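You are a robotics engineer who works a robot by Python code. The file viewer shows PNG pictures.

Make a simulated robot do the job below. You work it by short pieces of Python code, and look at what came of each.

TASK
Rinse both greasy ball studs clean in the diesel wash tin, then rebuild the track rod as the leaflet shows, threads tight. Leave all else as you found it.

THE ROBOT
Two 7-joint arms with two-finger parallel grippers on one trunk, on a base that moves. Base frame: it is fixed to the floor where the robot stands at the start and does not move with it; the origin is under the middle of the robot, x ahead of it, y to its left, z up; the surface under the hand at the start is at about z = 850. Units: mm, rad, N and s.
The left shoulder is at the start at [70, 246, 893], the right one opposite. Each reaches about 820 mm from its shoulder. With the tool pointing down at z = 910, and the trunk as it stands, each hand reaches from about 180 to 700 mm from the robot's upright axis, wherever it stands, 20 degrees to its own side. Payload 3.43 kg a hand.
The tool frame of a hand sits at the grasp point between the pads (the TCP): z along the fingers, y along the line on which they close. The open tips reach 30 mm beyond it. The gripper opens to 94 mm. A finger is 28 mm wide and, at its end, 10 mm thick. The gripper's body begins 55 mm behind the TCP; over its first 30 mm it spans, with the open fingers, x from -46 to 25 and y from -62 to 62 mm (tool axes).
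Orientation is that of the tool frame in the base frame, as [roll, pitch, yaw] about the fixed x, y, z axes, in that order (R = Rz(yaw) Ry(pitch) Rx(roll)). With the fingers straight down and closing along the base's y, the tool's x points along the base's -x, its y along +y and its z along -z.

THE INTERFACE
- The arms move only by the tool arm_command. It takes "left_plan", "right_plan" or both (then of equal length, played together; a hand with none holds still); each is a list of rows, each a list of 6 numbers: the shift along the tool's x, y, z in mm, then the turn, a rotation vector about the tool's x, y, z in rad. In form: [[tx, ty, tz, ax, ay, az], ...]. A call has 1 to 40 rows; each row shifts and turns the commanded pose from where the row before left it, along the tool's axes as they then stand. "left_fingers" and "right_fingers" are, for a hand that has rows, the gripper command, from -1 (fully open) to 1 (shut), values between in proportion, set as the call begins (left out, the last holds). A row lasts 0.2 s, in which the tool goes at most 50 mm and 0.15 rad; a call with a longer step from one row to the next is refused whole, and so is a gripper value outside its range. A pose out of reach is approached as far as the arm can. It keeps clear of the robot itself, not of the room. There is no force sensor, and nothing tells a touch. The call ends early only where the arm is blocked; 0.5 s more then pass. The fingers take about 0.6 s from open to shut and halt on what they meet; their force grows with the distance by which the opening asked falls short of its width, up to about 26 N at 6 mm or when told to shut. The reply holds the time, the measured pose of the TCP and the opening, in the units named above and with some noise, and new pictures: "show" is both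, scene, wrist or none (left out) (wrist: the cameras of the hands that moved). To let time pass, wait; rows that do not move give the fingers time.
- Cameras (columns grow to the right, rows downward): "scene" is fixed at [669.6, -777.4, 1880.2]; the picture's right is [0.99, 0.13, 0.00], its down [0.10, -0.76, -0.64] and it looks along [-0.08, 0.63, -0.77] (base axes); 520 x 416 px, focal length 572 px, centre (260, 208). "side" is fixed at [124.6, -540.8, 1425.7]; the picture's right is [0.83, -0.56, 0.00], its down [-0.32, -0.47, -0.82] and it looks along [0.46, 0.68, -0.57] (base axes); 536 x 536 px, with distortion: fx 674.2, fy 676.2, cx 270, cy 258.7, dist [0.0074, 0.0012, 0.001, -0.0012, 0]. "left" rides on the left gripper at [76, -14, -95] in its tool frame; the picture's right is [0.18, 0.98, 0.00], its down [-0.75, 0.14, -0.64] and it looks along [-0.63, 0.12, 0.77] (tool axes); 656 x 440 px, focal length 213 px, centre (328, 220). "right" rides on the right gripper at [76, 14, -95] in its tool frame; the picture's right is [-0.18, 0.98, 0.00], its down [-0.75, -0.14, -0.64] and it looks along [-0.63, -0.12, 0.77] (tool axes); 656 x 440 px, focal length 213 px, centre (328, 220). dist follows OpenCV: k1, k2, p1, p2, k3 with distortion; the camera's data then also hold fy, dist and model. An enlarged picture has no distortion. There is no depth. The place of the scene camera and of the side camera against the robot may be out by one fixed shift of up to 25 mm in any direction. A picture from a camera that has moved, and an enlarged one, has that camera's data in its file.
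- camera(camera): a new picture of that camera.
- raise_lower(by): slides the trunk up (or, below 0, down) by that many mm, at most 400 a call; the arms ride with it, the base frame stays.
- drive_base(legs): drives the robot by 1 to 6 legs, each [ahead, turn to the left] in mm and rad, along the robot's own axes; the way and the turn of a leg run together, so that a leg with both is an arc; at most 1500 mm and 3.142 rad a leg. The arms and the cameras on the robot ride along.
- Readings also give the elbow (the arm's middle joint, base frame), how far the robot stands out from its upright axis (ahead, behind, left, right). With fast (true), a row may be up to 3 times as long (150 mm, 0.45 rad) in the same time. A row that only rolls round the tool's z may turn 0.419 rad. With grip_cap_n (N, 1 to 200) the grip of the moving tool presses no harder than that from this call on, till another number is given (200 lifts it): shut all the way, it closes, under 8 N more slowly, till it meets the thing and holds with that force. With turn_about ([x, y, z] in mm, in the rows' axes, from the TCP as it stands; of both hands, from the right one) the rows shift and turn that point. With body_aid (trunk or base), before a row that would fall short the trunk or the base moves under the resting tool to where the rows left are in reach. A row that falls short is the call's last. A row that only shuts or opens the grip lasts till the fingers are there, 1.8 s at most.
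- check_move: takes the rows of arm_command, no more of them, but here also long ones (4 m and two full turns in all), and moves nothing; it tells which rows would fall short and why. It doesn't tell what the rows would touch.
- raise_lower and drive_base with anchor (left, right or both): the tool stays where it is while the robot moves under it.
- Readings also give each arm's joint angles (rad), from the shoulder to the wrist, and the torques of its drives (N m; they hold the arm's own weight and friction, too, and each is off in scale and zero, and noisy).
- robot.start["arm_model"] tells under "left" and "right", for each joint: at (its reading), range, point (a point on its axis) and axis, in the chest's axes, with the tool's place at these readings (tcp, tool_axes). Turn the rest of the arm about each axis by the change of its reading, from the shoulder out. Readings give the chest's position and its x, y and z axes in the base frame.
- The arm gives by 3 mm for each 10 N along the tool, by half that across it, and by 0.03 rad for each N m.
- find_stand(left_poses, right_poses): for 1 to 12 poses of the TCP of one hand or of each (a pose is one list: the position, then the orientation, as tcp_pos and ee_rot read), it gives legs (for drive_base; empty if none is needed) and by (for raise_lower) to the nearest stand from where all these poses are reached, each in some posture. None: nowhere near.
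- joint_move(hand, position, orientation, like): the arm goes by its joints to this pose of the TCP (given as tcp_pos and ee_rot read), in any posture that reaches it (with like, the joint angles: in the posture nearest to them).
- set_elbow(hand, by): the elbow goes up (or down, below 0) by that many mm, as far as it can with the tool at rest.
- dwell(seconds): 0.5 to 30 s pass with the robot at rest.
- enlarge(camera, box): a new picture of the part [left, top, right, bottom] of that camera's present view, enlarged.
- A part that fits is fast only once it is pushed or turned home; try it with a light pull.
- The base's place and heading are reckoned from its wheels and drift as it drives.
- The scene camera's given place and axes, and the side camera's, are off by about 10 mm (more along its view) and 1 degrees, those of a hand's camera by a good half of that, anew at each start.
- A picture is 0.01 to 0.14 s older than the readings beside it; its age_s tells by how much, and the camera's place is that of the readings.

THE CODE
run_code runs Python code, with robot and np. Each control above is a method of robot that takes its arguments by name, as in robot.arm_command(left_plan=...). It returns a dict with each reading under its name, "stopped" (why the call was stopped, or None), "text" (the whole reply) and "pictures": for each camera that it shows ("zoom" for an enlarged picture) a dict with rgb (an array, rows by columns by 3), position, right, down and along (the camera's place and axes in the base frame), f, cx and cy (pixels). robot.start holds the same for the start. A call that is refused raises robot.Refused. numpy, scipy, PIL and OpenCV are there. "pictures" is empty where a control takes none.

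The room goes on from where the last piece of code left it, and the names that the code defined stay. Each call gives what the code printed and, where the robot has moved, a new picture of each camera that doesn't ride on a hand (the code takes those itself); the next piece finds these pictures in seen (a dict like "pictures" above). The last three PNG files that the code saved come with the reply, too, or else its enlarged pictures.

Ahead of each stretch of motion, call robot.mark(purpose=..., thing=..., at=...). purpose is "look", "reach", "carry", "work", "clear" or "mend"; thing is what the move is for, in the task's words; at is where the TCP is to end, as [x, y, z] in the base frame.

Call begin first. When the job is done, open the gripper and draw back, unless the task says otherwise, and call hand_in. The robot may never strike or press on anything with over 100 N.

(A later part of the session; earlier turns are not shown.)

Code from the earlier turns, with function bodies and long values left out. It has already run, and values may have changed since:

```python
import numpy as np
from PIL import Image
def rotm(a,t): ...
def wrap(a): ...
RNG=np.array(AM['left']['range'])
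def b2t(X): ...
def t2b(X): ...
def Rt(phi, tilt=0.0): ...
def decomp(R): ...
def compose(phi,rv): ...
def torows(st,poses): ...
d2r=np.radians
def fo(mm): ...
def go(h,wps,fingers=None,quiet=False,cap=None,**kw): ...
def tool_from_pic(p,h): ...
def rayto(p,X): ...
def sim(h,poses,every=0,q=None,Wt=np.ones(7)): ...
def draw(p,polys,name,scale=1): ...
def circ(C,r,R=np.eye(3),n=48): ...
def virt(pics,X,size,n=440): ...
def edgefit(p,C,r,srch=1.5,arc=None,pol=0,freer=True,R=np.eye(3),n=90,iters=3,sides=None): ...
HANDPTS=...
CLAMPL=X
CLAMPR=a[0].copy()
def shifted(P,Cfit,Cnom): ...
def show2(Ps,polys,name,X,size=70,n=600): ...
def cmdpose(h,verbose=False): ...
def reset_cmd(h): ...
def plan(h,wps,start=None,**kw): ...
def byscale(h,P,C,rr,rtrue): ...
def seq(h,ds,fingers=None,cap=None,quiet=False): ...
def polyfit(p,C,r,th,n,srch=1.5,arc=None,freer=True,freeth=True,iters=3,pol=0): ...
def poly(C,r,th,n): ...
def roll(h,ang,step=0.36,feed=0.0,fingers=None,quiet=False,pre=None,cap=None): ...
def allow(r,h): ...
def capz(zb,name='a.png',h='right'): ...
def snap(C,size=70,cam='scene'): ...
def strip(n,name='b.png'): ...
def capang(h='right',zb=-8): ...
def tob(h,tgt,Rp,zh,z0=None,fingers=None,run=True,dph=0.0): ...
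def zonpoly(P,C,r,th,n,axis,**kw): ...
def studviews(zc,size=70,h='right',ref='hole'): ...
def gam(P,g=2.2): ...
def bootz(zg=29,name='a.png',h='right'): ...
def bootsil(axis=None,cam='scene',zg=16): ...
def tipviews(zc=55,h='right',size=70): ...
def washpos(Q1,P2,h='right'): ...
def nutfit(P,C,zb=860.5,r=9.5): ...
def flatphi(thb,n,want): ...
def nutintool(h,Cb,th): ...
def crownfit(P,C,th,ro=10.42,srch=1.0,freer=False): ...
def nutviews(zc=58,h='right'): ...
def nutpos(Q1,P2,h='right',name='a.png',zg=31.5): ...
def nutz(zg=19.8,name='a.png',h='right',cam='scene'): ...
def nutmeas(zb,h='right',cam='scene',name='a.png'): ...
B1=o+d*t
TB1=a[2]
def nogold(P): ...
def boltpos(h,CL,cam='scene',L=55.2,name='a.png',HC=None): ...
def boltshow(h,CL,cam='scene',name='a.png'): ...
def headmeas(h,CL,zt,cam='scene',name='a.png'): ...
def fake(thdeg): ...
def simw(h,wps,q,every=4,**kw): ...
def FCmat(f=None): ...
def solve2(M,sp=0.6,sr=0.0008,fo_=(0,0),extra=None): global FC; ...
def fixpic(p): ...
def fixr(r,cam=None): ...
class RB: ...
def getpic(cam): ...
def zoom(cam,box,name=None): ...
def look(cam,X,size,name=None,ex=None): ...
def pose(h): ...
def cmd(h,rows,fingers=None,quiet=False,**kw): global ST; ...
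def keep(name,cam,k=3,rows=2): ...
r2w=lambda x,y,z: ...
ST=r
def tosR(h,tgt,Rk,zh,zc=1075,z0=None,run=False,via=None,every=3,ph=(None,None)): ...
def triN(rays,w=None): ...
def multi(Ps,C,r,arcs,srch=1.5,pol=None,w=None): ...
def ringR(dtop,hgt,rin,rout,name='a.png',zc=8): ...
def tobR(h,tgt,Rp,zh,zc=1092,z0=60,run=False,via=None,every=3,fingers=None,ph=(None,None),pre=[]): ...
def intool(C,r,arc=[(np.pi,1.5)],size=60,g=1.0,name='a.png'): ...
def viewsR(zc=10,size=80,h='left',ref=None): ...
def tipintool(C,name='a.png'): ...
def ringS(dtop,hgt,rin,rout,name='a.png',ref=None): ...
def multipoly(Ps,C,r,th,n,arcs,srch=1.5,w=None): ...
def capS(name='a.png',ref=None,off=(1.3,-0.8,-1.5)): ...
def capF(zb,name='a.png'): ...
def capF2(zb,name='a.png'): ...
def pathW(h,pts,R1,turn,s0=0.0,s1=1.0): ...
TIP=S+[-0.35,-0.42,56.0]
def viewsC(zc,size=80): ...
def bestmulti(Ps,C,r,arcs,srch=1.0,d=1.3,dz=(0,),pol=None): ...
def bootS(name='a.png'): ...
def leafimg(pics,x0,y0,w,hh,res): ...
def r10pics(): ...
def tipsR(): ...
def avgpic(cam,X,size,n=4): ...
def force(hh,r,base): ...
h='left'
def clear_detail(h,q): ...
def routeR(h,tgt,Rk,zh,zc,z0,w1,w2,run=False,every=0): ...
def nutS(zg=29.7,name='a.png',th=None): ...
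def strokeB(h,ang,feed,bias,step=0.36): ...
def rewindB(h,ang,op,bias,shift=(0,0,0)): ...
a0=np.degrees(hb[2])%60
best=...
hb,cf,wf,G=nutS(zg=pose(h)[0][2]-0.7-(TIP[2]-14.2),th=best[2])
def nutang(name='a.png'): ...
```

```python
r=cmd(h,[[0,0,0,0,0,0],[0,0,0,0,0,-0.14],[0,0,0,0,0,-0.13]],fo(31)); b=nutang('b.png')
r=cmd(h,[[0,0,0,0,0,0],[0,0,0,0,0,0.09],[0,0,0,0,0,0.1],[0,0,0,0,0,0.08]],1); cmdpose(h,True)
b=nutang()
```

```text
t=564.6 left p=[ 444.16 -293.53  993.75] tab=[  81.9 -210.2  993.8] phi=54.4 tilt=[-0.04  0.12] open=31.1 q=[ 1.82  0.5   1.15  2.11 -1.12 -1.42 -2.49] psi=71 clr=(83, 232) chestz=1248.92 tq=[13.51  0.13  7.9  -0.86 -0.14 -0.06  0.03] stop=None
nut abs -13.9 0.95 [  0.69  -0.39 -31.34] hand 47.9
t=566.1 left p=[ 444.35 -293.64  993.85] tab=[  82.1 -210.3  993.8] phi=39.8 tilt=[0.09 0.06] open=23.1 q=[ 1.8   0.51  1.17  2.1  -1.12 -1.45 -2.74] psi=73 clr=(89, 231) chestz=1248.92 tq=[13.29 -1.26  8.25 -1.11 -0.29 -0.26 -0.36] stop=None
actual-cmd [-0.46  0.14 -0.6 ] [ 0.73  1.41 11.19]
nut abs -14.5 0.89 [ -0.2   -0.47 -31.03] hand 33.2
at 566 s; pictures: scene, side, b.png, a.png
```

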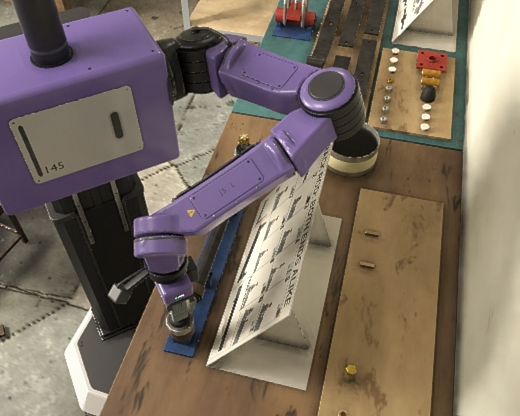

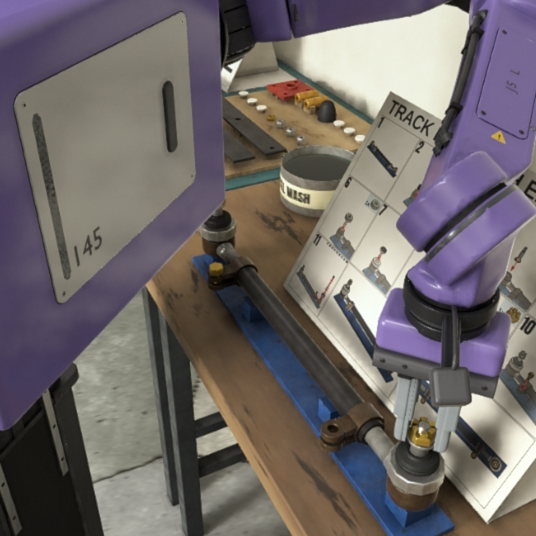

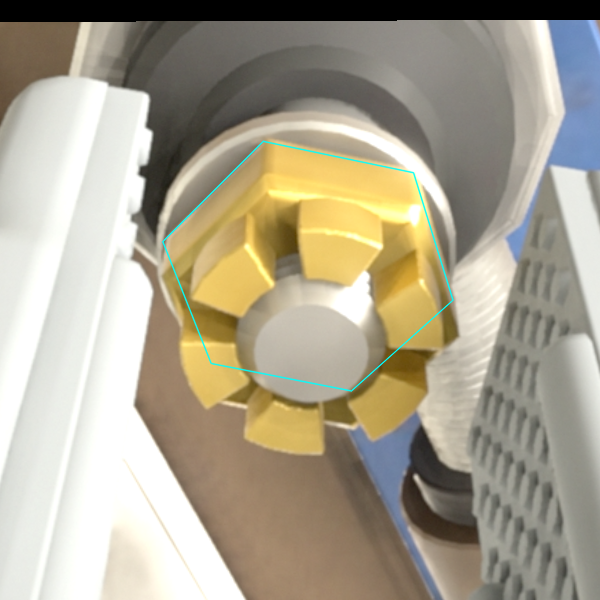

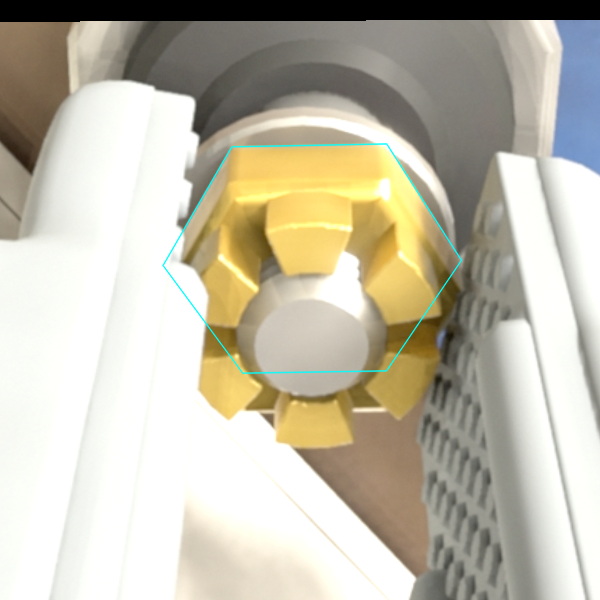

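```python
print(B1,np.degrees(TB1),CLAMPR,CLAMPL,RNG)
P1=look('scene',B1+[0,0,-8],60); P2=look('side',CLAMPR,70); P3=look('scene',CLAMPR,70)
ims=[draw(virt([P1],B1+[0,0,-8],55,600),[(poly(B1,8.4,TB1,6),(0,255,255))],'tmp.jpg'),draw(virt([gam(P2,1.4)],CLAMPR,65,600),[(circ(CLAMPR,5.3),(0,255,255)),(circ(CLAMPR,11.9),(0,255,255))],'tmp.jpg'),draw(virt([gam(P3,1.4)],CLAMPR,65,600),[(circ(CLAMPR,5.3),(0,255,255)),(circ(CLAMPR,11.9),(0,255,255))],'tmp.jpg')]
Image.fromarray(np.hstack(ims)).save('a.png')
print([flatphi(TB1,6,w) for w in (-60,0,60)])
```

```text
[ 768.39 -340.58  896.85] 83.01910241960053 [ 419.23 -207.12  907.32] [458.45  85.62 907.45] [[-1.15  2.97]
 [-0.4   2.57]
 [-2.57  2.57]
 [ 0.03  2.51]
 [-2.86  2.86]
 [-2.86  2.86]
 [-3.    3.  ]]
[np.float64(-60.38089758039948), np.float64(-0.38089758039947696), np.float64(59.61910241960052)]
at 566 s; pictures: a.png
```

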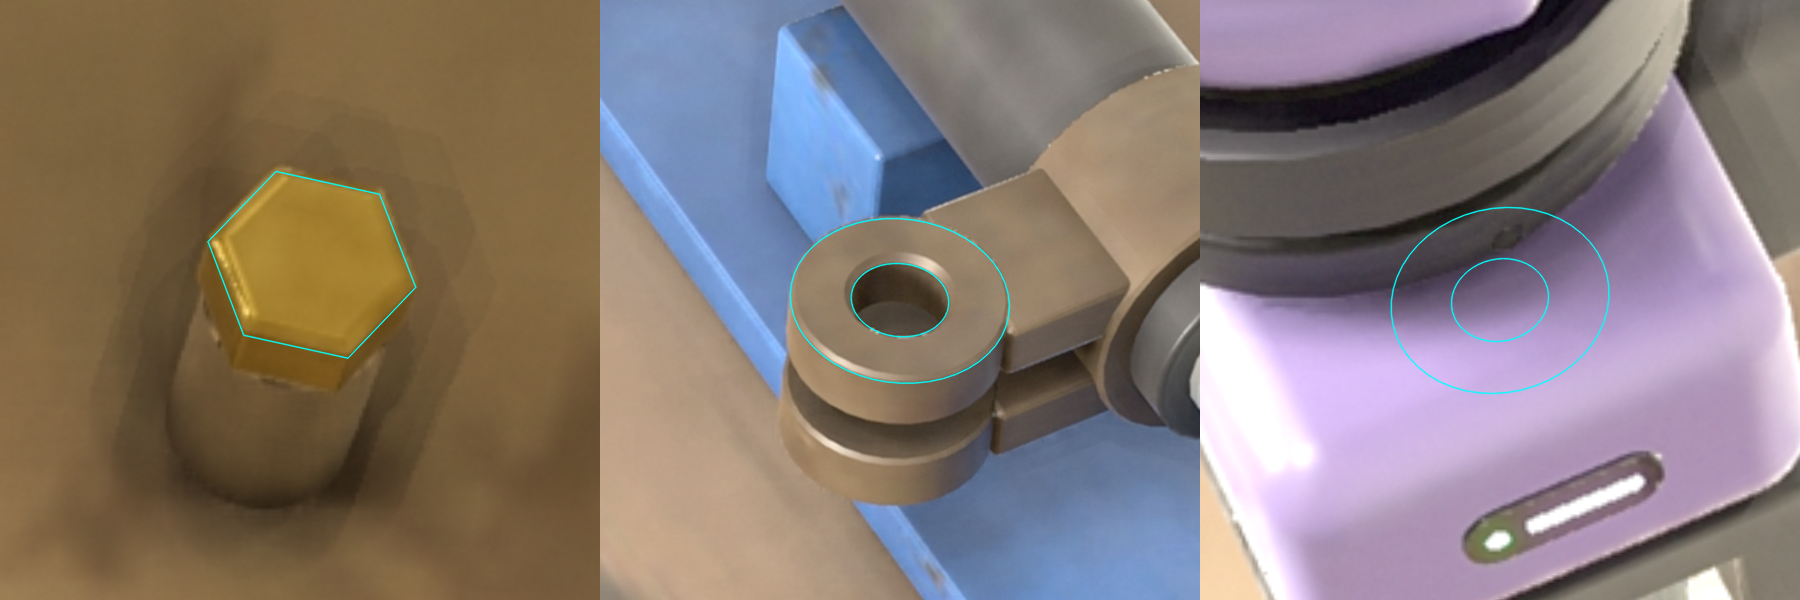

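```python
reset_cmd(h)
print(HANDPTS)
p,R=cmdpose(h); T=b2t(B1); print(T)
for ph,turn in ((-120.4,200),(-60.4,260)):
    Rb=Rt(d2r(ph)); print('phi',ph)
    pts=[np.r_[p[:2],p[2]+32],t2b([215,-335,1060]),t2b([345,-350,1050]),t2b([T[0],T[1]-25,1000]),np.r_[B1[:2],944]]
    wps=pathW(h,pts,Rb,d2r(turn),0.05,0.88)
    st,ps=plan(h,wps,blend=15,vend=10,w=0.147); print(len(ps)); q=sim(h,ps,3)
    q=sim(h,[(np.r_[B1[:2],920.3],Rb)],q=q)
```

```text
[([0, -40, 20], 12), ([0, -40, -10], 12), ([0, -40, -40], 12), ([0, 40, 20], 12), ([0, 40, -10], 12), ([0, 40, -40], 12), ([-17, -54, -63], 8), ([-17, -54, -115], 8), ([-17, 54, -63], 8), ([-17, 54, -115], 8), ([17, -54, -63], 8), ([17, -54, -115], 8), ([17, 54, -63], 8), ([17, 54, -115], 8), ([76, 0, -98], 30), ([0, 0, -135], 45), ([0, 0, -190], 55), ([-40, -10, -70], 6), ([-40, -10, -115], 6), ([-40, 10, -70], 6), ([-40, 10, -115], 6)]
[ 409.39 -219.72  896.85]
phi -120.4
29
  sim 0 [  82. -210. 1004.] psi 72 [ 1.82  0.51  1.18  2.11 -1.09 -1.46 -2.73] (92, 231) err 0.0
  sim 3 [ 110. -237. 1034.] psi 69 [ 1.9   0.51  1.17  2.   -0.97 -1.48 -2.53] (75, 235) err 0.0
  sim 6 [ 150. -274. 1044.] psi 66 [ 1.94  0.46  1.13  1.81 -0.88 -1.47 -2.28] (43, 242) err 0.0
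  sim 9 [ 190. -312. 1054.] psi 62 [ 1.96  0.39  1.07  1.59 -0.77 -1.47 -2.03] (31, 255) err 0.0
  sim 12 [ 236. -337. 1058.] psi 58 [ 1.96  0.32  1.    1.38 -0.67 -1.48 -1.77] (34, 265) err 0.0
  sim 15 [ 292. -344. 1054.] psi 54 [ 1.94  0.3   0.92  1.2  -0.59 -1.48 -1.52] (17, 214) err 0.0
  sim 18 [ 345. -347. 1049.] psi 50 [ 1.9   0.26  0.85  0.99 -0.5  -1.5  -1.26] (30, 155) err 0.0
  sim 21 [ 374. -303. 1028.] psi 46 [ 1.96  0.37  0.72  1.14 -0.5  -1.37 -0.93] (30, 135) err 0.0
  sim 24 [ 402. -257. 1006.] psi 41 [ 2.02  0.45  0.59  1.24 -0.51 -1.25 -0.61] (39, 128) err 0.0
  sim 27 [ 409. -223.  950.] psi 39 [ 1.97  0.51  0.51  1.32 -0.59 -1.08 -0.55] (56, 128) err 0.0
  sim 28 [ 409. -220.  944.] psi 39 [ 1.96  0.51  0.51  1.32 -0.6  -1.07 -0.56] (55, 128) err 0.0
  worst clear [17, 128] limit margin 0.27
  sim 0 [ 409. -220.  920.] psi 38 [ 1.9   0.5   0.51  1.28 -0.62 -1.03 -0.57] (52, 128) err 0.0
  worst clear [52, 128] limit margin 0.9
phi -60.4
36
  sim 0 [  82. -210. 1004.] psi 72 [ 1.82  0.51  1.18  2.11 -1.09 -1.46 -2.73] (92, 231) err 0.0
  sim 3 [ 104. -231. 1032.] psi 69 [ 1.91  0.51  1.17  2.03 -0.98 -1.47 -2.5 ] (80, 235) err 0.0
  sim 6 [ 135. -260. 1040.] psi 65 [ 1.95  0.47  1.12  1.89 -0.9  -1.44 -2.21] (52, 242) err 0.0
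  sim 9 [ 166. -289. 1048.] psi 61 [ 1.99  0.42  1.06  1.73 -0.81 -1.43 -1.93] (33, 252) err 0.0
  sim 12 [ 197. -318. 1055.] psi 57 [ 2.01  0.34  1.    1.55 -0.71 -1.42 -1.65] (26, 264) err 0.0
  sim 15 [ 233. -337. 1059.] psi 52 [ 2.02  0.29  0.92  1.39 -0.61 -1.42 -1.36] (25, 272) err 0.0
  sim 18 [ 275. -342. 1055.] psi 48 [ 2.01  0.26  0.83  1.26 -0.53 -1.41 -1.08] (19, 225) err 0.0
  sim 21 [ 318. -347. 1052.] psi 43 [ 1.98  0.22  0.75  1.09 -0.42 -1.42 -0.79] (20, 192) err 0.0
  sim 24 [ 353. -337. 1044.] psi 39 [ 1.97  0.22  0.65  1.02 -0.35 -1.4  -0.48] (25, 179) err 0.0
  sim 27 [ 375. -302. 1027.] psi 34 [ 2.03  0.28  0.53  1.14 -0.32 -1.28 -0.15] (24, 167) err 0.0
  sim 30 [ 396. -267. 1010.] psi 28 [ 2.08  0.31  0.4   1.23 -0.28 -1.17  0.17] (32, 146) err 0.0
  sim 33 [ 409. -229.  966.] psi 24 [ 2.06  0.34  0.29  1.3  -0.3  -1.01  0.33] (53, 133) err 0.0
  sim 35 [ 409. -220.  944.] psi 24 [ 2.03  0.35  0.28  1.32 -0.33 -0.95  0.31] (55, 133) err 0.0
  worst clear [17, 133] limit margin 0.27
  sim 0 [ 409. -220.  920.] psi 24 [ 1.97  0.35  0.29  1.28 -0.34 -0.91  0.29] (52, 133) err 0.0
  worst clear [52, 133] limit margin 0.75
at 566 s; pictures: none, as the robot has not moved
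```

```python
Rb=Rt(d2r(-120.4))
pts=[np.r_[p[:2],p[2]+35],t2b([215,-358,1070]),t2b([350,-372,1065]),t2b([T[0]+3,T[1]-30,1005]),np.r_[B1[:2],944]]
wps=pathW(h,pts,Rb,d2r(200),0.05,0.88)
st,ps=plan(h,wps,blend=15,vend=10,w=0.147); print(len(ps)); q=sim(h,ps,4); rowsB=torows(st,ps); print(robot.check_move(left_plan=rowsB)['text'])
q=sim(h,[(np.r_[B1[:2],920.3],Rb)],q=q); qb=q.copy()
def pathW2(st,pts,R1,turn,s0=0.0,s1=1.0):
    p,R=st; P=np.array([p]+list(pts)); s=np.r_[0,np.cumsum(np.linalg.norm(np.diff(P,axis=0),axis=1))]; s=np.clip((s/s[-1]-s0)/(s1-s0),0,1)
    f0,rv0=decomp(R); f1,rv1=decomp(R1); df=wrap(f1-f0); df+=2*np.pi*np.round((turn-df)/(2*np.pi))
    return [(x,compose(f0+df*k,rv0+(rv1-rv0)*k)) for x,k in zip(P[1:],s[1:])]
for ph0 in (-20,-35):
    st2=(np.r_[B1[:2],920.3],Rb); Rc_=Rt(d2r(ph0))
    pts2=[np.r_[B1[:2],985],t2b([T[0]+3,T[1]-40,1025]),t2b([350,-372,1070]),t2b([215,-355,1080]),t2b([80,-165,1075]),np.r_[CLAMPR[:2],1030],np.r_[CLAMPR[:2],CLAMPR[2]+65]]
    w2=pathW2(st2,pts2,Rc_,d2r(ph0+120.4),0.1,0.85); _,ps2=plan(h,w2,start=st2,blend=15,vend=10); print('phi0',ph0,len(ps2)); q=sim(h,ps2,4,q=qb)
    pc=np.r_[CLAMPR[:2],CLAMPR[2]+38]; q=sim(h,[(pc,Rc_)],q=q)
    q=sim(h,[(pc,Rc_@rotm([0,0,1],a)) for a in np.linspace(0,d2r(300),16)],3,q=q)
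```

```text
29
  sim 0 [  82. -210. 1004.] psi 72 [ 1.82  0.51  1.18  2.11 -1.09 -1.46 -2.74] (92, 231) err 0.0
  sim 4 [ 123. -256. 1042.] psi 68 [ 1.92  0.48  1.17  1.91 -0.92 -1.49 -2.46] (66, 239) err 0.0
  sim 8 [ 177. -315. 1058.] psi 63 [ 1.95  0.37  1.1   1.59 -0.77 -1.49 -2.13] (46, 258) err 0.0
  sim 12 [ 238. -360. 1069.] psi 57 [ 1.94  0.25  1.02  1.24 -0.62 -1.53 -1.8 ] (55, 278) err 0.0
  sim 16 [ 320. -369. 1066.] psi 52 [ 1.89  0.2   0.91  0.93 -0.49 -1.58 -1.47] (45, 182) err 0.0
  sim 20 [ 372. -329. 1044.] psi 47 [ 1.91  0.3   0.78  0.99 -0.46 -1.47 -1.04] (33, 133) err 0.0
  sim 24 [ 406. -261. 1010.] psi 41 [ 2.01  0.44  0.59  1.21 -0.48 -1.27 -0.6 ] (45, 125) err 0.0
  sim 28 [ 409. -220.  944.] psi 39 [ 1.96  0.51  0.51  1.32 -0.6  -1.07 -0.56] (55, 128) err 0.0
  worst clear [33, 125] limit margin 0.27
every row is in reach
  sim 0 [ 409. -220.  920.] psi 38 [ 1.9   0.5   0.51  1.28 -0.61 -1.03 -0.58] (52, 128) err 0.0
  worst clear [52, 128] limit margin 0.9
phi0 -20 21
  sim 0 [ 409. -220.  930.] psi 38 [ 1.93  0.5   0.51  1.3  -0.61 -1.04 -0.57] (53, 128) err 0.0
  sim 4 [ 396. -290. 1037.] psi 36 [ 2.03  0.33  0.55  1.12 -0.34 -1.33 -0.25] (40, 146) err 0.0
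  sim 8 [ 282. -363. 1075.] psi 27 [ 2.12  0.04  0.53  1.1  -0.13 -1.35  0.44] (47, 259) err 0.0
  sim 12 [ 157. -274. 1078.] psi 13 [ 2.56 -0.04  0.49  1.8  -0.07 -0.96  0.99] (62, 390) err 0.0
  sim 16 [  63. -145. 1051.] psi 2 [ 2.9  -0.13  0.61  2.37  0.07 -0.58  1.35] (143, 471) err 0.0
  sim 20 [  47. -127.  972.] psi 1 [ 2.7  -0.32  0.6   2.39  0.02 -0.25  1.31] (117, 482) err 0.0
  worst clear [35, 128] limit margin 0.07
  sim 0 [  47. -127.  945.] psi 0 [ 2.61 -0.38  0.57  2.36 -0.   -0.16  1.29] (104, 483) err 0.0
  worst clear [104, 483] limit margin 0.02
  sim 0 [  47. -127.  945.] psi 0 [ 2.61 -0.38  0.57  2.36 -0.   -0.16  1.29] (104, 483) err 0.0
  sim 3 [  47. -127.  945.] psi 5 [ 2.56 -0.31  0.58  2.36 -0.52 -0.19  0.73] (81, 459) err 0.0
  sim 6 [  47. -127.  945.] psi 14 [ 2.47 -0.18  0.59  2.36 -1.   -0.3   0.15] (93, 417) err 0.0
  sim 9 [  47. -127.  945.] psi 29 [ 2.32  0.02  0.65  2.36 -1.26 -0.55 -0.63] (95, 351) err 0.0
  sim 12 [  47. -127.  945.] psi 41 [ 2.2   0.17  0.71  2.36 -1.33 -0.75 -1.59] (81, 308) err 0.0
  sim 15 [  47. -127.  945.] psi 48 [ 2.11  0.27  0.76  2.36 -1.37 -0.89 -2.59] (93, 281) err 0.0
  worst clear [81, 281] limit margin 0.02
phi0 -35 21
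  sim 0 [ 409. -220.  930.] psi 38 [ 1.93  0.5   0.51  1.3  -0.61 -1.04 -0.57] (53, 128) err 0.0
  sim 4 [ 396. -289. 1037.] psi 37 [ 2.03  0.34  0.56  1.12 -0.35 -1.33 -0.29] (38, 145) err 0.0
  sim 8 [ 281. -363. 1075.] psi 28 [ 2.12  0.05  0.55  1.11 -0.16 -1.36  0.34] (43, 262) err 0.0
  sim 12 [ 156. -272. 1078.] psi 16 [ 2.54 -0.01  0.51  1.81 -0.12 -0.97  0.85] (58, 383) err 0.0
  sim 16 [  63. -145. 1051.] psi 5 [ 2.87 -0.09  0.62  2.37 -0.02 -0.59  1.18] (135, 458) err 0.0
  sim 20 [  47. -127.  972.] psi 2 [ 2.69 -0.3   0.61  2.39 -0.09 -0.25  1.15] (109, 476) err 0.0
  worst clear [33, 128] limit margin 0.09
  sim 0 [  47. -127.  945.] psi 1 [ 2.6  -0.37  0.57  2.36 -0.11 -0.16  1.13] (96, 479) err 0.0
  worst clear [96, 479] limit margin 0.03
  sim 0 [  47. -127.  945.] psi 1 [ 2.6  -0.37  0.57  2.36 -0.11 -0.16  1.13] (96, 479) err 0.0
  sim 3 [  47. -127.  945.] psi 7 [ 2.54 -0.29  0.58  2.36 -0.62 -0.2   0.57] (81, 453) err 0.0
  sim 6 [  47. -127.  945.] psi 17 [ 2.44 -0.14  0.6   2.36 -1.08 -0.35 -0.03] (97, 404) err 0.0
  sim 9 [  47. -127.  945.] psi 32 [ 2.29  0.06  0.66  2.36 -1.28 -0.6  -0.86] (96, 340) err 0.0
  sim 12 [  47. -127.  945.] psi 42 [ 2.18  0.19  0.72  2.36 -1.34 -0.78 -1.84] (81, 301) err 0.0
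  sim 15 [  47. -127.  945.] psi 50 [ 2.1   0.29  0.77  2.36 -1.37 -0.91 -2.85] (101, 277) err 0.0
  worst clear [81, 277] limit margin 0.03
at 566 s; pictures: scene, side
```

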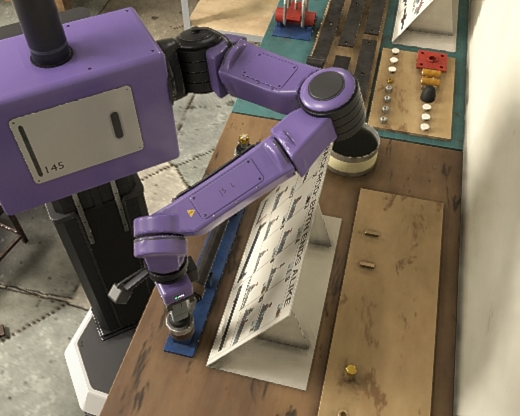

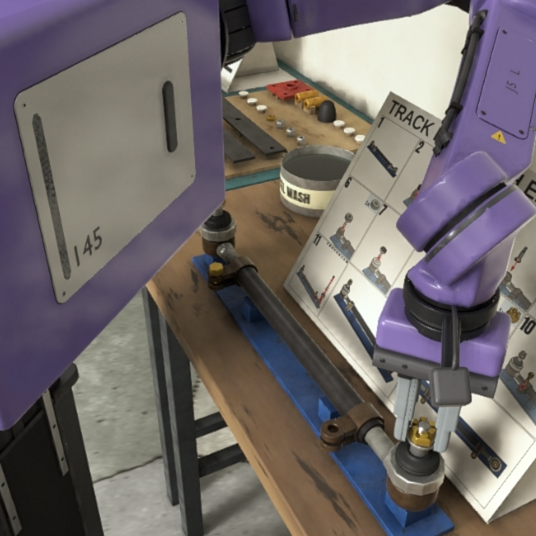

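```python
robot.mark(purpose='reach',thing='clamp bolt (right end)',at=[float(B1[0]),float(B1[1]),920.3])
r=cmd(h,[[0,0,0,0,0,0]]+rowsB,fo(34)); cmdpose(h,True)
def headintool(h,Cb,th,name='a.png'):
    P=look(h,Cb+[0,0,-4],45); Pg=gam(P,1.5); pp,Rr=tool_from_pic(P['raw'],h); o=np.array(P['position']); pa=pose(h)[0]
    c=[polyfit(Pg,Cb+[dx,dy,0],8.4,th,6,arc=[(0,1.6)],srch=1.0,freer=False) for dx in np.arange(-4,4.1,1.3) for dy in np.arange(-4,4.1,1.3)]; c.sort(key=lambda a:-a[3]); hb=c[0]
    hb=polyfit(Pg,hb[0],8.4,hb[2],6,srch=0.8,freer=True)
    C2=hb[0]+(hb[0]-o)*(pa[2]-pp[2])/(o[2]-Cb[2])
    print('head in tool',(C2-pp)@Rr,round(hb[1],2),round(hb[3],2),'by scale',byscale(h,P,hb[0],hb[1],8.4),'angle',round(np.degrees((hb[2]-decomp(Rr)[0]-np.pi/2+np.pi/6)%(np.pi/3)-np.pi/6),1),'base',hb[0])
    draw(Pg,[(poly(*hb[:3],6),(0,255,255))],name); return (C2-pp)@Rr
v=headintool(h,B1,TB1)
```

```text
t=572.7 left p=[ 768.85 -343.31  944.75] tab=[ 410.2 -222.4  944.8] phi=-120.8 tilt=[ 0.38 -0.  ] open=34.4 q=[ 1.95  0.52  0.53  1.32 -0.62 -1.07 -0.55] psi=40 clr=(54, 128) chestz=1249.32 tq=[17.24 -2.43  5.2  -4.47 -0.15 -0.03  0.01] stop=None
actual-cmd [ 0.35  0.36 -0.3 ] [1.02 0.22 0.43]
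head in tool [ 1.85 -2.8  47.59] 8.38 0.96 by scale [ 1.65 -2.77 48.03] angle 0.2 base [ 769.02 -339.11  896.85]
at 573 s; pictures: scene, side, a.png
```

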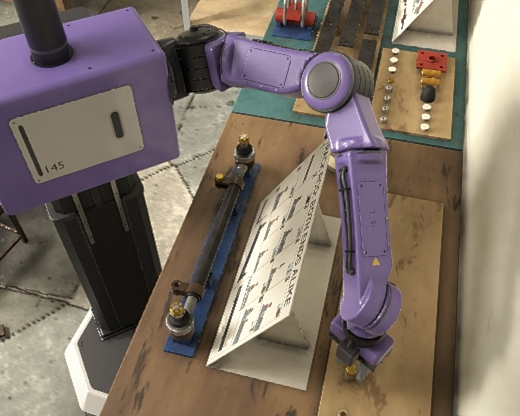

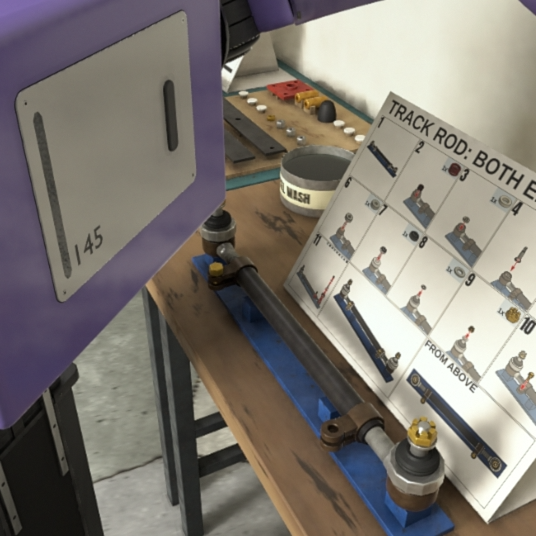

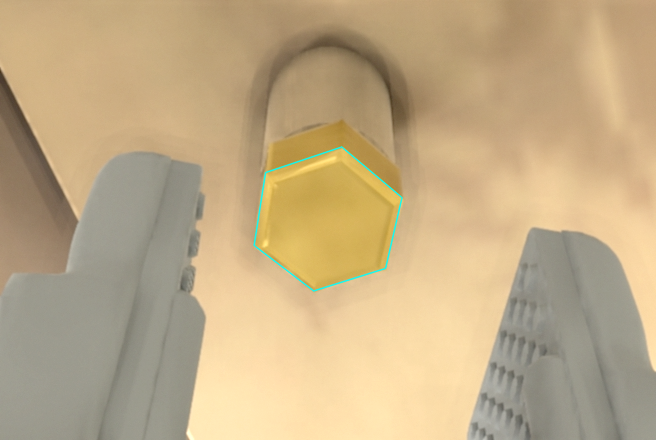

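```python
P2=gam(look('side',CLAMPR,70),1.4); P3=gam(look('scene',CLAMPR,70),1.4)
hl=bestmulti([P3,P2],CLAMPR,5.3,[None,None],srch=0.7,d=0.7); ou=bestmulti([P3,P2],CLAMPR,11.9,[[(np.pi,1.2)],[(np.pi,1.2)]],srch=0.7,d=0.7); print(hl,ou,CLAMPR)
show2([P3,P2],[(circ(hl[0],5.3),(0,255,255)),(circ(ou[0],11.9),(255,0,255))],'b.png',CLAMPR,45,600)
p,R=pose(h); pc,Rcm=cmdpose(h); d=R@[1.6,-2.5,47.8-23.5]
go(h,[(pc+d+np.array([0,0,0.2]),Rt(d2r(-120.6)))],v=14,acc=7)
v=headintool(h,B1,TB1); print(pose(h)[0])
```

```text
(array([ 419.44, -207.04,  907.02]), [0.11, 0.11], [0.91, 0.92]) (array([ 420.03, -206.28,  906.28]), [0.02, 0.02], [0.38, 0.94]) [ 419.23 -207.12  907.32]
t=574.0 left p=[ 766.38 -342.13  920.95] tab=[ 407.6 -221.5  921. ] phi=-120.8 tilt=[-0.37  0.11] open=34.4 q=[ 1.9   0.5   0.53  1.29 -0.62 -1.04 -0.57] psi=39 clr=(52, 129) chestz=1249.32 tq=[18.08 -1.34  5.01 -4.32 -0.17 -0.05  0.06] stop=None
head in tool [ 1.21  0.59 23.72] 8.39 0.97 by scale [ 1.35  0.56 23.47] angle -0.4 base [ 768.52 -339.22  896.85]
[ 766.9  -341.28  920.57]
at 574 s; pictures: scene, side, b.png, a.png
```

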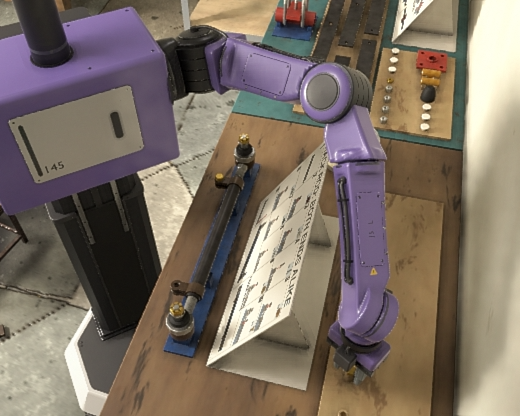

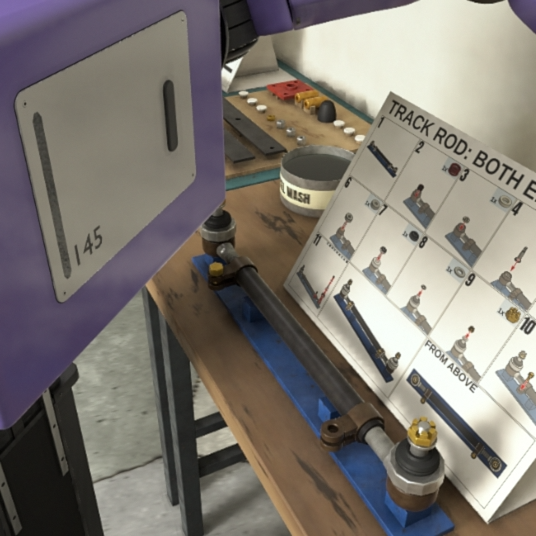

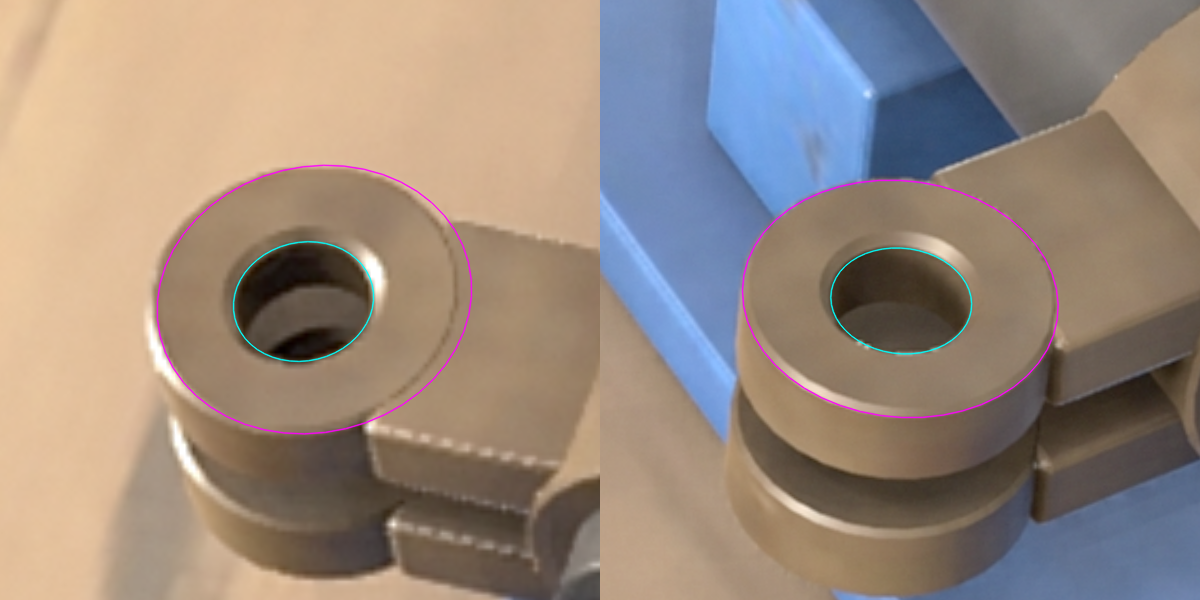

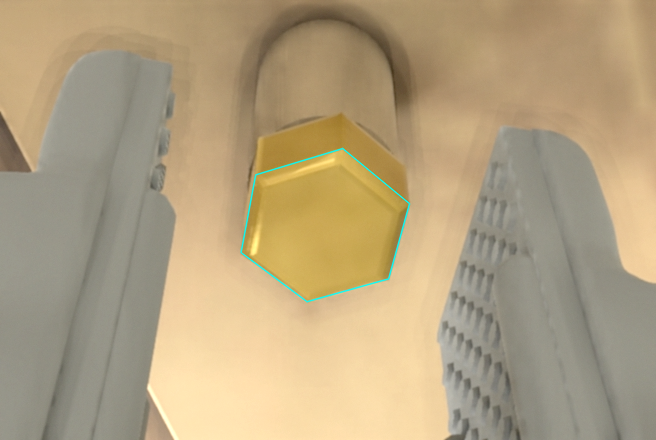

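```python
CLR=np.array([419.44,-207.04,907.05])
p,R=pose(h)
seq(h,[R@[1.0,0.85,0.1]],quiet=True)
cmd(h,[[0,0,0,0,0,0]],1)
v=headintool(h,B1,TB1); print(pose(h)[0]); cmdpose(h,True)
```

```text
t=575.2 left p=[ 767.15 -340.15  920.25] tab=[ 408.1 -219.4  920.2] phi=-120.8 tilt=[-0.43  0.11] open=15.9 q=[ 1.89  0.5   0.53  1.28 -0.62 -1.04 -0.58] psi=39 clr=(53, 127) chestz=1249.32 tq=[17.74 -2.31  5.42 -4.52 -0.11 -0.1   0.02] stop=None
head in tool [ 0.28 -0.33 23.4 ] 8.35 0.64 by scale [-0.21 -0.23 24.25] angle 0.2 base [ 767.52 -339.44  896.85]
[ 767.57 -340.61  920.25]
actual-cmd [-0.21 -0.05 -0.27] [ 1.71  2.27 -1.38]
at 575 s; pictures: scene, side, a.png
```

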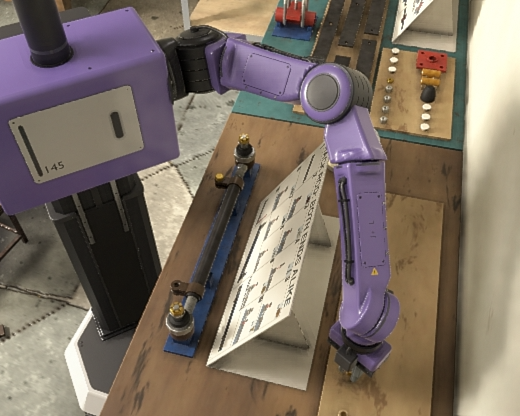

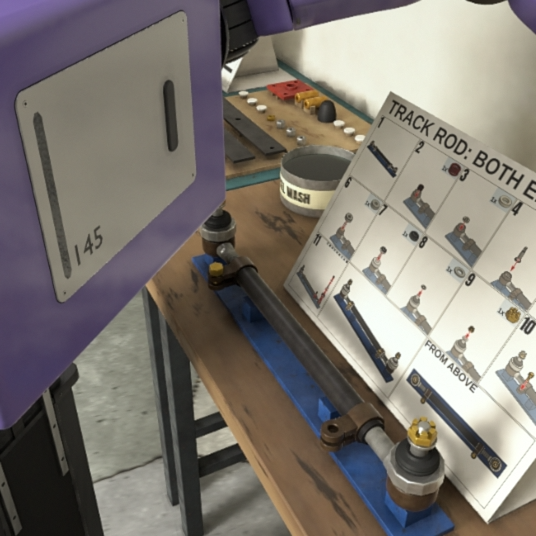

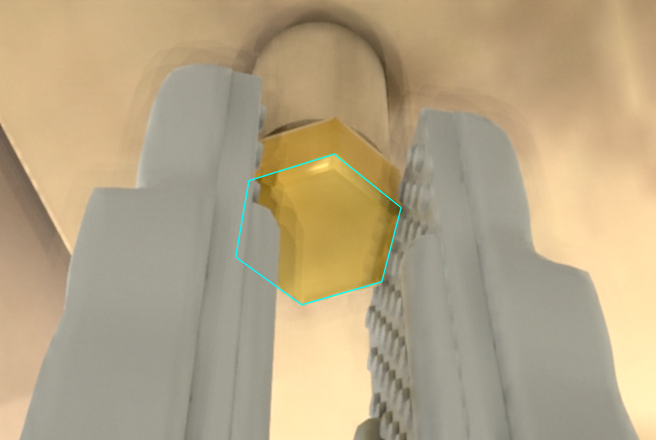

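```python
p,R=cmdpose(h); Rc_=Rt(d2r(-20)); tg=CLR+np.array([-1.3,0.8,0])
pts2=[np.r_[p[:2],995],t2b([T[0]+5,T[1]-45,1030]),t2b([350,-372,1070]),t2b([215,-355,1080]),t2b([80,-165,1072]),np.r_[tg[:2],1025],np.r_[tg[:2],CLR[2]+65]]
w2=pathW(h,pts2,Rc_,d2r(100),0.11,0.85); st,ps2=plan(h,w2,blend=12,vend=10,acc=10); rowsC=torows(st,ps2); print(len(ps2))
for pp_,RR in ps2[:6]: print(pp_-p,np.degrees(decomp(RR)[0]-decomp(R)[0]))
q=sim(h,ps2,2)
print(robot.check_move(left_plan=rowsC+[[0,0,27,0,0,0],[0,0,0,0,0,2.6],[0,0,0,0,0,2.63]])['text'])
```

```text
22
[0.   0.   6.83] 0.0
[ 0.   0.  23.4] 0.0
[ 0.   -0.07 49.73] 0.013254419357321459
[  0.1  -11.5   82.62] 2.2270128918245105
[ -1.99 -43.92 107.29] 8.64224929342684
[-22.98 -75.68 121.73] 16.028030605782952
  sim 0 [ 409. -220.  927.] psi 39 [ 1.92  0.51  0.52  1.3  -0.62 -1.05 -0.57] (53, 128) err 0.0
  sim 2 [ 409. -220.  970.] psi 40 [ 2.02  0.53  0.52  1.35 -0.59 -1.13 -0.54] (50, 128) err 0.0
  sim 4 [ 412. -264. 1028.] psi 39 [ 2.04  0.42  0.56  1.19 -0.42 -1.3  -0.38] (50, 129) err 0.0
  sim 6 [ 375. -331. 1055.] psi 35 [ 2.    0.21  0.58  0.97 -0.25 -1.42 -0.06] (41, 167) err 0.0
  sim 8 [ 317. -368. 1072.] psi 30 [ 2.03  0.07  0.56  0.96 -0.15 -1.44  0.29] (35, 224) err 0.0
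  sim 10 [ 236. -358. 1078.] psi 24 [ 2.22  0.    0.53  1.27 -0.12 -1.26  0.63] (60, 305) err 0.0
  sim 12 [ 180. -305. 1078.] psi 17 [ 2.45 -0.02  0.5   1.64 -0.1  -1.05  0.9 ] (42, 365) err 0.0
  sim 14 [ 132. -238. 1075.] psi 10 [ 2.67 -0.05  0.5   1.98 -0.05 -0.85  1.12] (85, 410) err 0.0
  sim 16 [  85. -172. 1071.] psi 4 [ 2.87 -0.08  0.57  2.27  0.05 -0.7   1.33] (132, 454) err 0.0
  sim 18 [  48. -129. 1022.] psi 1 [ 2.86 -0.19  0.65  2.43  0.04 -0.43  1.37] (141, 479) err 0.0
  sim 20 [  46. -127.  979.] psi 1 [ 2.73 -0.3   0.62  2.41  0.01 -0.26  1.34] (121, 482) err 0.0
  sim 21 [  46. -127.  972.] psi 1 [ 2.7  -0.32  0.61  2.4   0.   -0.24  1.33] (118, 482) err 0.0
  worst clear [35, 128] limit margin 0.08
every row is in reach
at 575 s; pictures: scene, side
```

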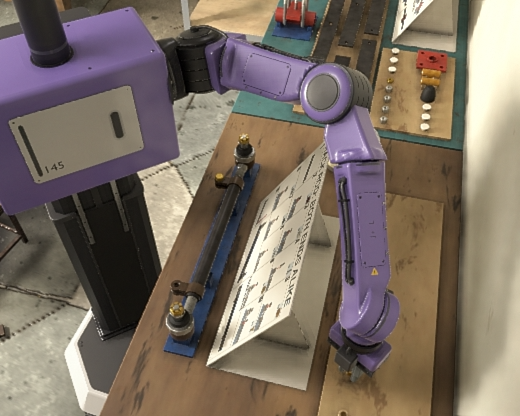

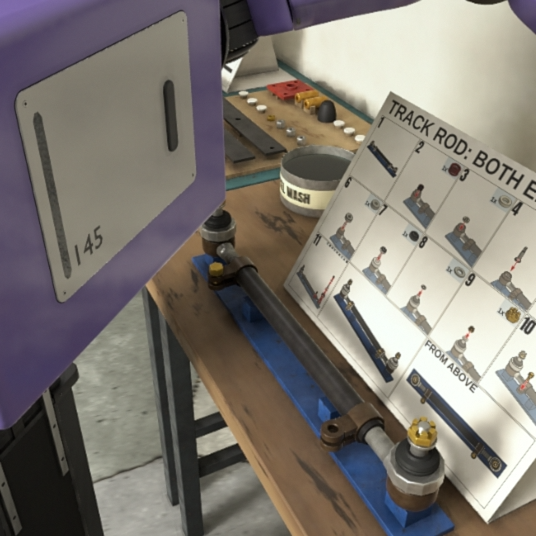

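```python
robot.mark(purpose='carry',thing='clamp bolt (right end)',at=[float(tg[0]),float(tg[1]),float(CLR[2]+38)])
r=cmd(h,rowsC); cmdpose(h,True); print(allow(ST,h))
boltpos(h,CLR,'side')
```

```text
t=580.7 left p=[ 418.4  -206.18  972.64] tab=[  46.3 -126.4  972.6] phi=-20.0 tilt=[-0.04 -0.12] open=15.9 q=[ 2.54 -0.09  0.64  2.4  -0.88 -0.4   2.17] psi=17 clr=(118, 405) chestz=1248.52 tq=[ 9.62  3.29  2.07 -2.46 -0.17 -0.03  0.05] stop=None
actual-cmd [0.26 0.86 0.31] [ 0.68 -0.8   0.11]
[5.76, -1.396]
hand: hole [-1.62  1.16  0.  ] 0.7368421052631579 tip in tool [ 0.87 -0.09 55.2 ] 0.9459459459459459 | tip-hole hand only [0.07 1.79 9.95] | two views [1.3  1.46 7.5 ] [0.1, 0.1] 0.918918918918919 | tcp [-1.    1.68 65.31]
at 581 s; pictures: scene, side, a.png
```

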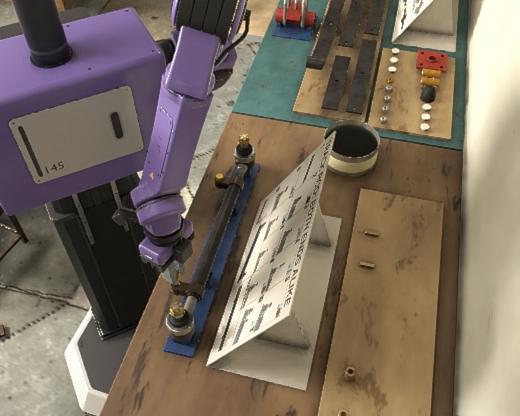

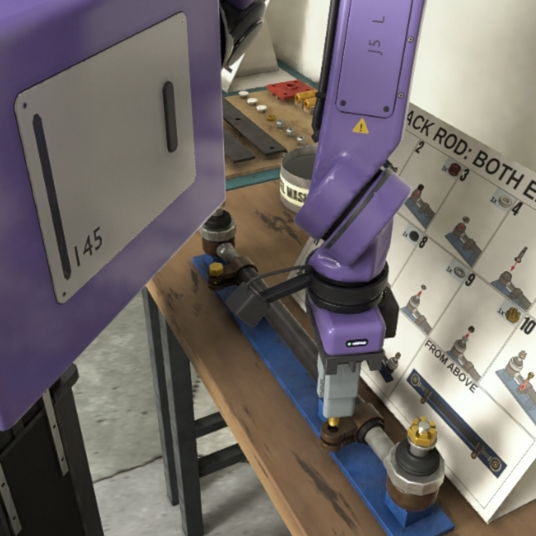

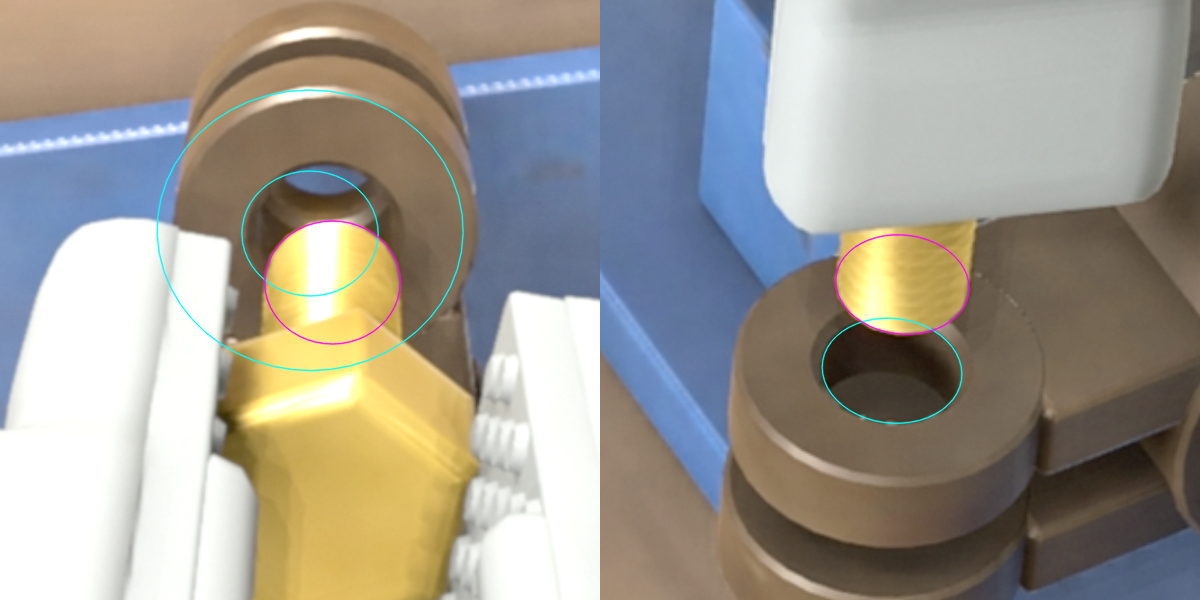

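```python
def boltR(name='a.png',L=55.2):
    P1=look(h,CLR+[0,0,10],60); P2=look('side',CLR+[0,0,15],60); P3=look('scene',CLR+[0,0,15],60); pp,Rr=tool_from_pic(P1['raw'],h); G1=gam(P1,1.5); G2=gam(P2,1.3); G3=gam(P3,1.3); N1=gam(nogold(P1),1.5)
    c=[]
    for dx in np.arange(-3.5,0.6,0.7):
        for dy in np.arange(0,3.6,0.7):
            a=edgefit(N1,CLR+[dx,dy,0.0],11.9,arc=[(np.pi,1.5)],srch=0.5,freer=False); c.append(a)
    c.sort(key=lambda a:-a[2]); print([(np.round(a[0]-CLR,1)[:2].tolist(),round(a[2],2)) for a in c[:8]])
    o1=c[0]; h1=edgefit(N1,o1[0],5.3,arc=[(np.pi,1.35)],srch=0.6,freer=False); print('ring',o1[0]-CLR,o1[2],'hole',h1[0]-CLR,h1[2])
    t1=edgefit(G1,pp+Rr@[0.5,-0.2,L],5.0,arc=[(np.pi,1.3)],srch=0.8,freer=False,pol=-1)
    Q1=shifted(G1,h1[0],CLR); T=t1[0]+(np.array(Q1['position'])-P1['position'])
    t2=max((edgefit(G2,T+[0,0,dz],5.0,arc=[(np.pi,1.3)],srch=1.2,freer=False,pol=-1) for dz in (-1.5,0,1.5)),key=lambda a:a[2])
    t3=max((edgefit(G3,T+[0,0,dz],5.0,arc=[(np.pi,1.3)],srch=1.2,freer=False,pol=-1) for dz in (-1.5,0,1.5)),key=lambda a:a[2])
    X,e=triN([rayto(Q1,T),rayto(G2,t2[0])]); X3,e3=triN([rayto(Q1,T),rayto(G2,t2[0]),rayto(G3,t3[0])])
    print('tip-hole hand only',t1[0]-h1[0],'two',X-CLR,e,'three',X3-CLR,e3,[round(t[2],2) for t in (t1,t2,t3)],'tcp',pose(h)[0]-CLR)
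    show2([Q1,G2,G3],[(circ(CLR,5.3),(0,255,255)),(circ(CLR,11.9),(0,255,255)),(circ(X,5),(255,0,255))],name,CLR+[0,0,8],45,640); return X-CLR
X=boltR()
```

```text
[([-0.8, 2.2], 0.88), ([-0.8, 2.2], 0.83), ([-3.9, 3.0], 0.81), ([-1.6, 2.4], 0.79), ([-0.9, 1.8], 0.79), ([-1.6, 2.4], 0.79), ([-0.8, 2.2], 0.79), ([-3.9, 2.8], 0.76)]
ring [-0.77  2.16  0.  ] 0.8809523809523809 hole [0.04 1.89 0.  ] 0.5789473684210527
tip-hole hand only [-1.59  1.06  9.95] two [-0.13  0.7   8.56] [0.78, 0.78] three [0.14 0.79 8.17] [0.85, 0.73, 0.15] [0.95, 0.92, 0.89] tcp [-1.    1.68 65.31]
at 581 s; pictures: a.png
```

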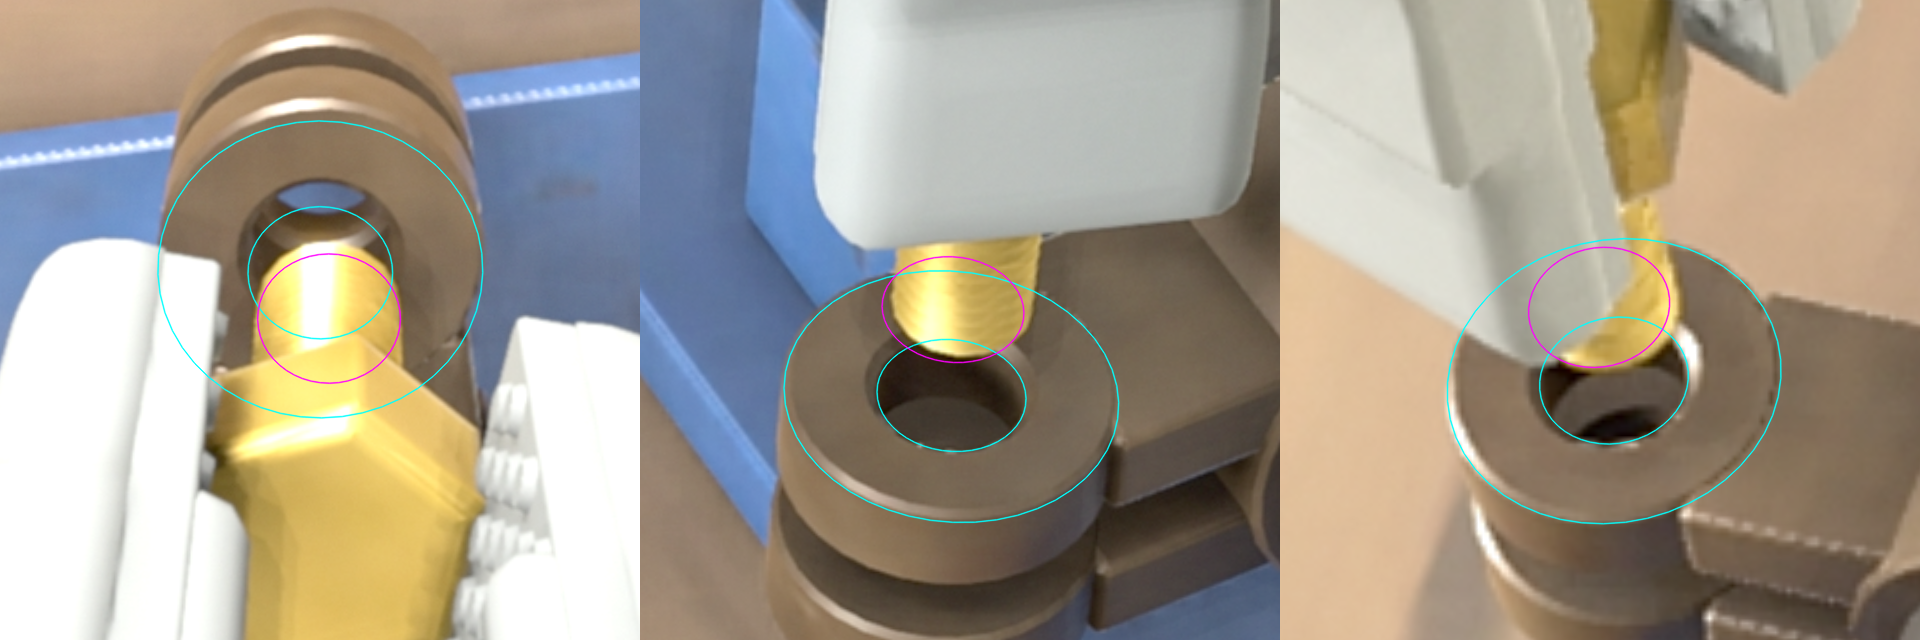

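```python
def tipR(z0,name='a.png'):
    G2=gam(look('side',CLR+[0,0,12],55),1.3); G3=gam(look('scene',CLR+[0,0,12],55),1.3)
    b=bestmulti([G2,G3],CLR+[0.7,0.5,z0],5.0,[[(np.pi,1.4)],[(np.pi+0.6,0.8)]],srch=0.9,d=0.7,dz=(-1,0,1),pol=[-1,-1])
    print(b[0]-CLR,b[1:]); show2([G2,G3],[(circ(CLR,5.3),(0,255,255)),(circ(b[0],5),(255,0,255)),(circ(b[0]+[0,0,8],5),(0,255,0))],name,CLR+[0,0,8],35,700); return b[0]-CLR
X=tipR(8.5)
```

```text
[0.55 0.44 8.86] ([0.09, 0.09], [0.93, 0.86])
at 581 s; pictures: a.png
```

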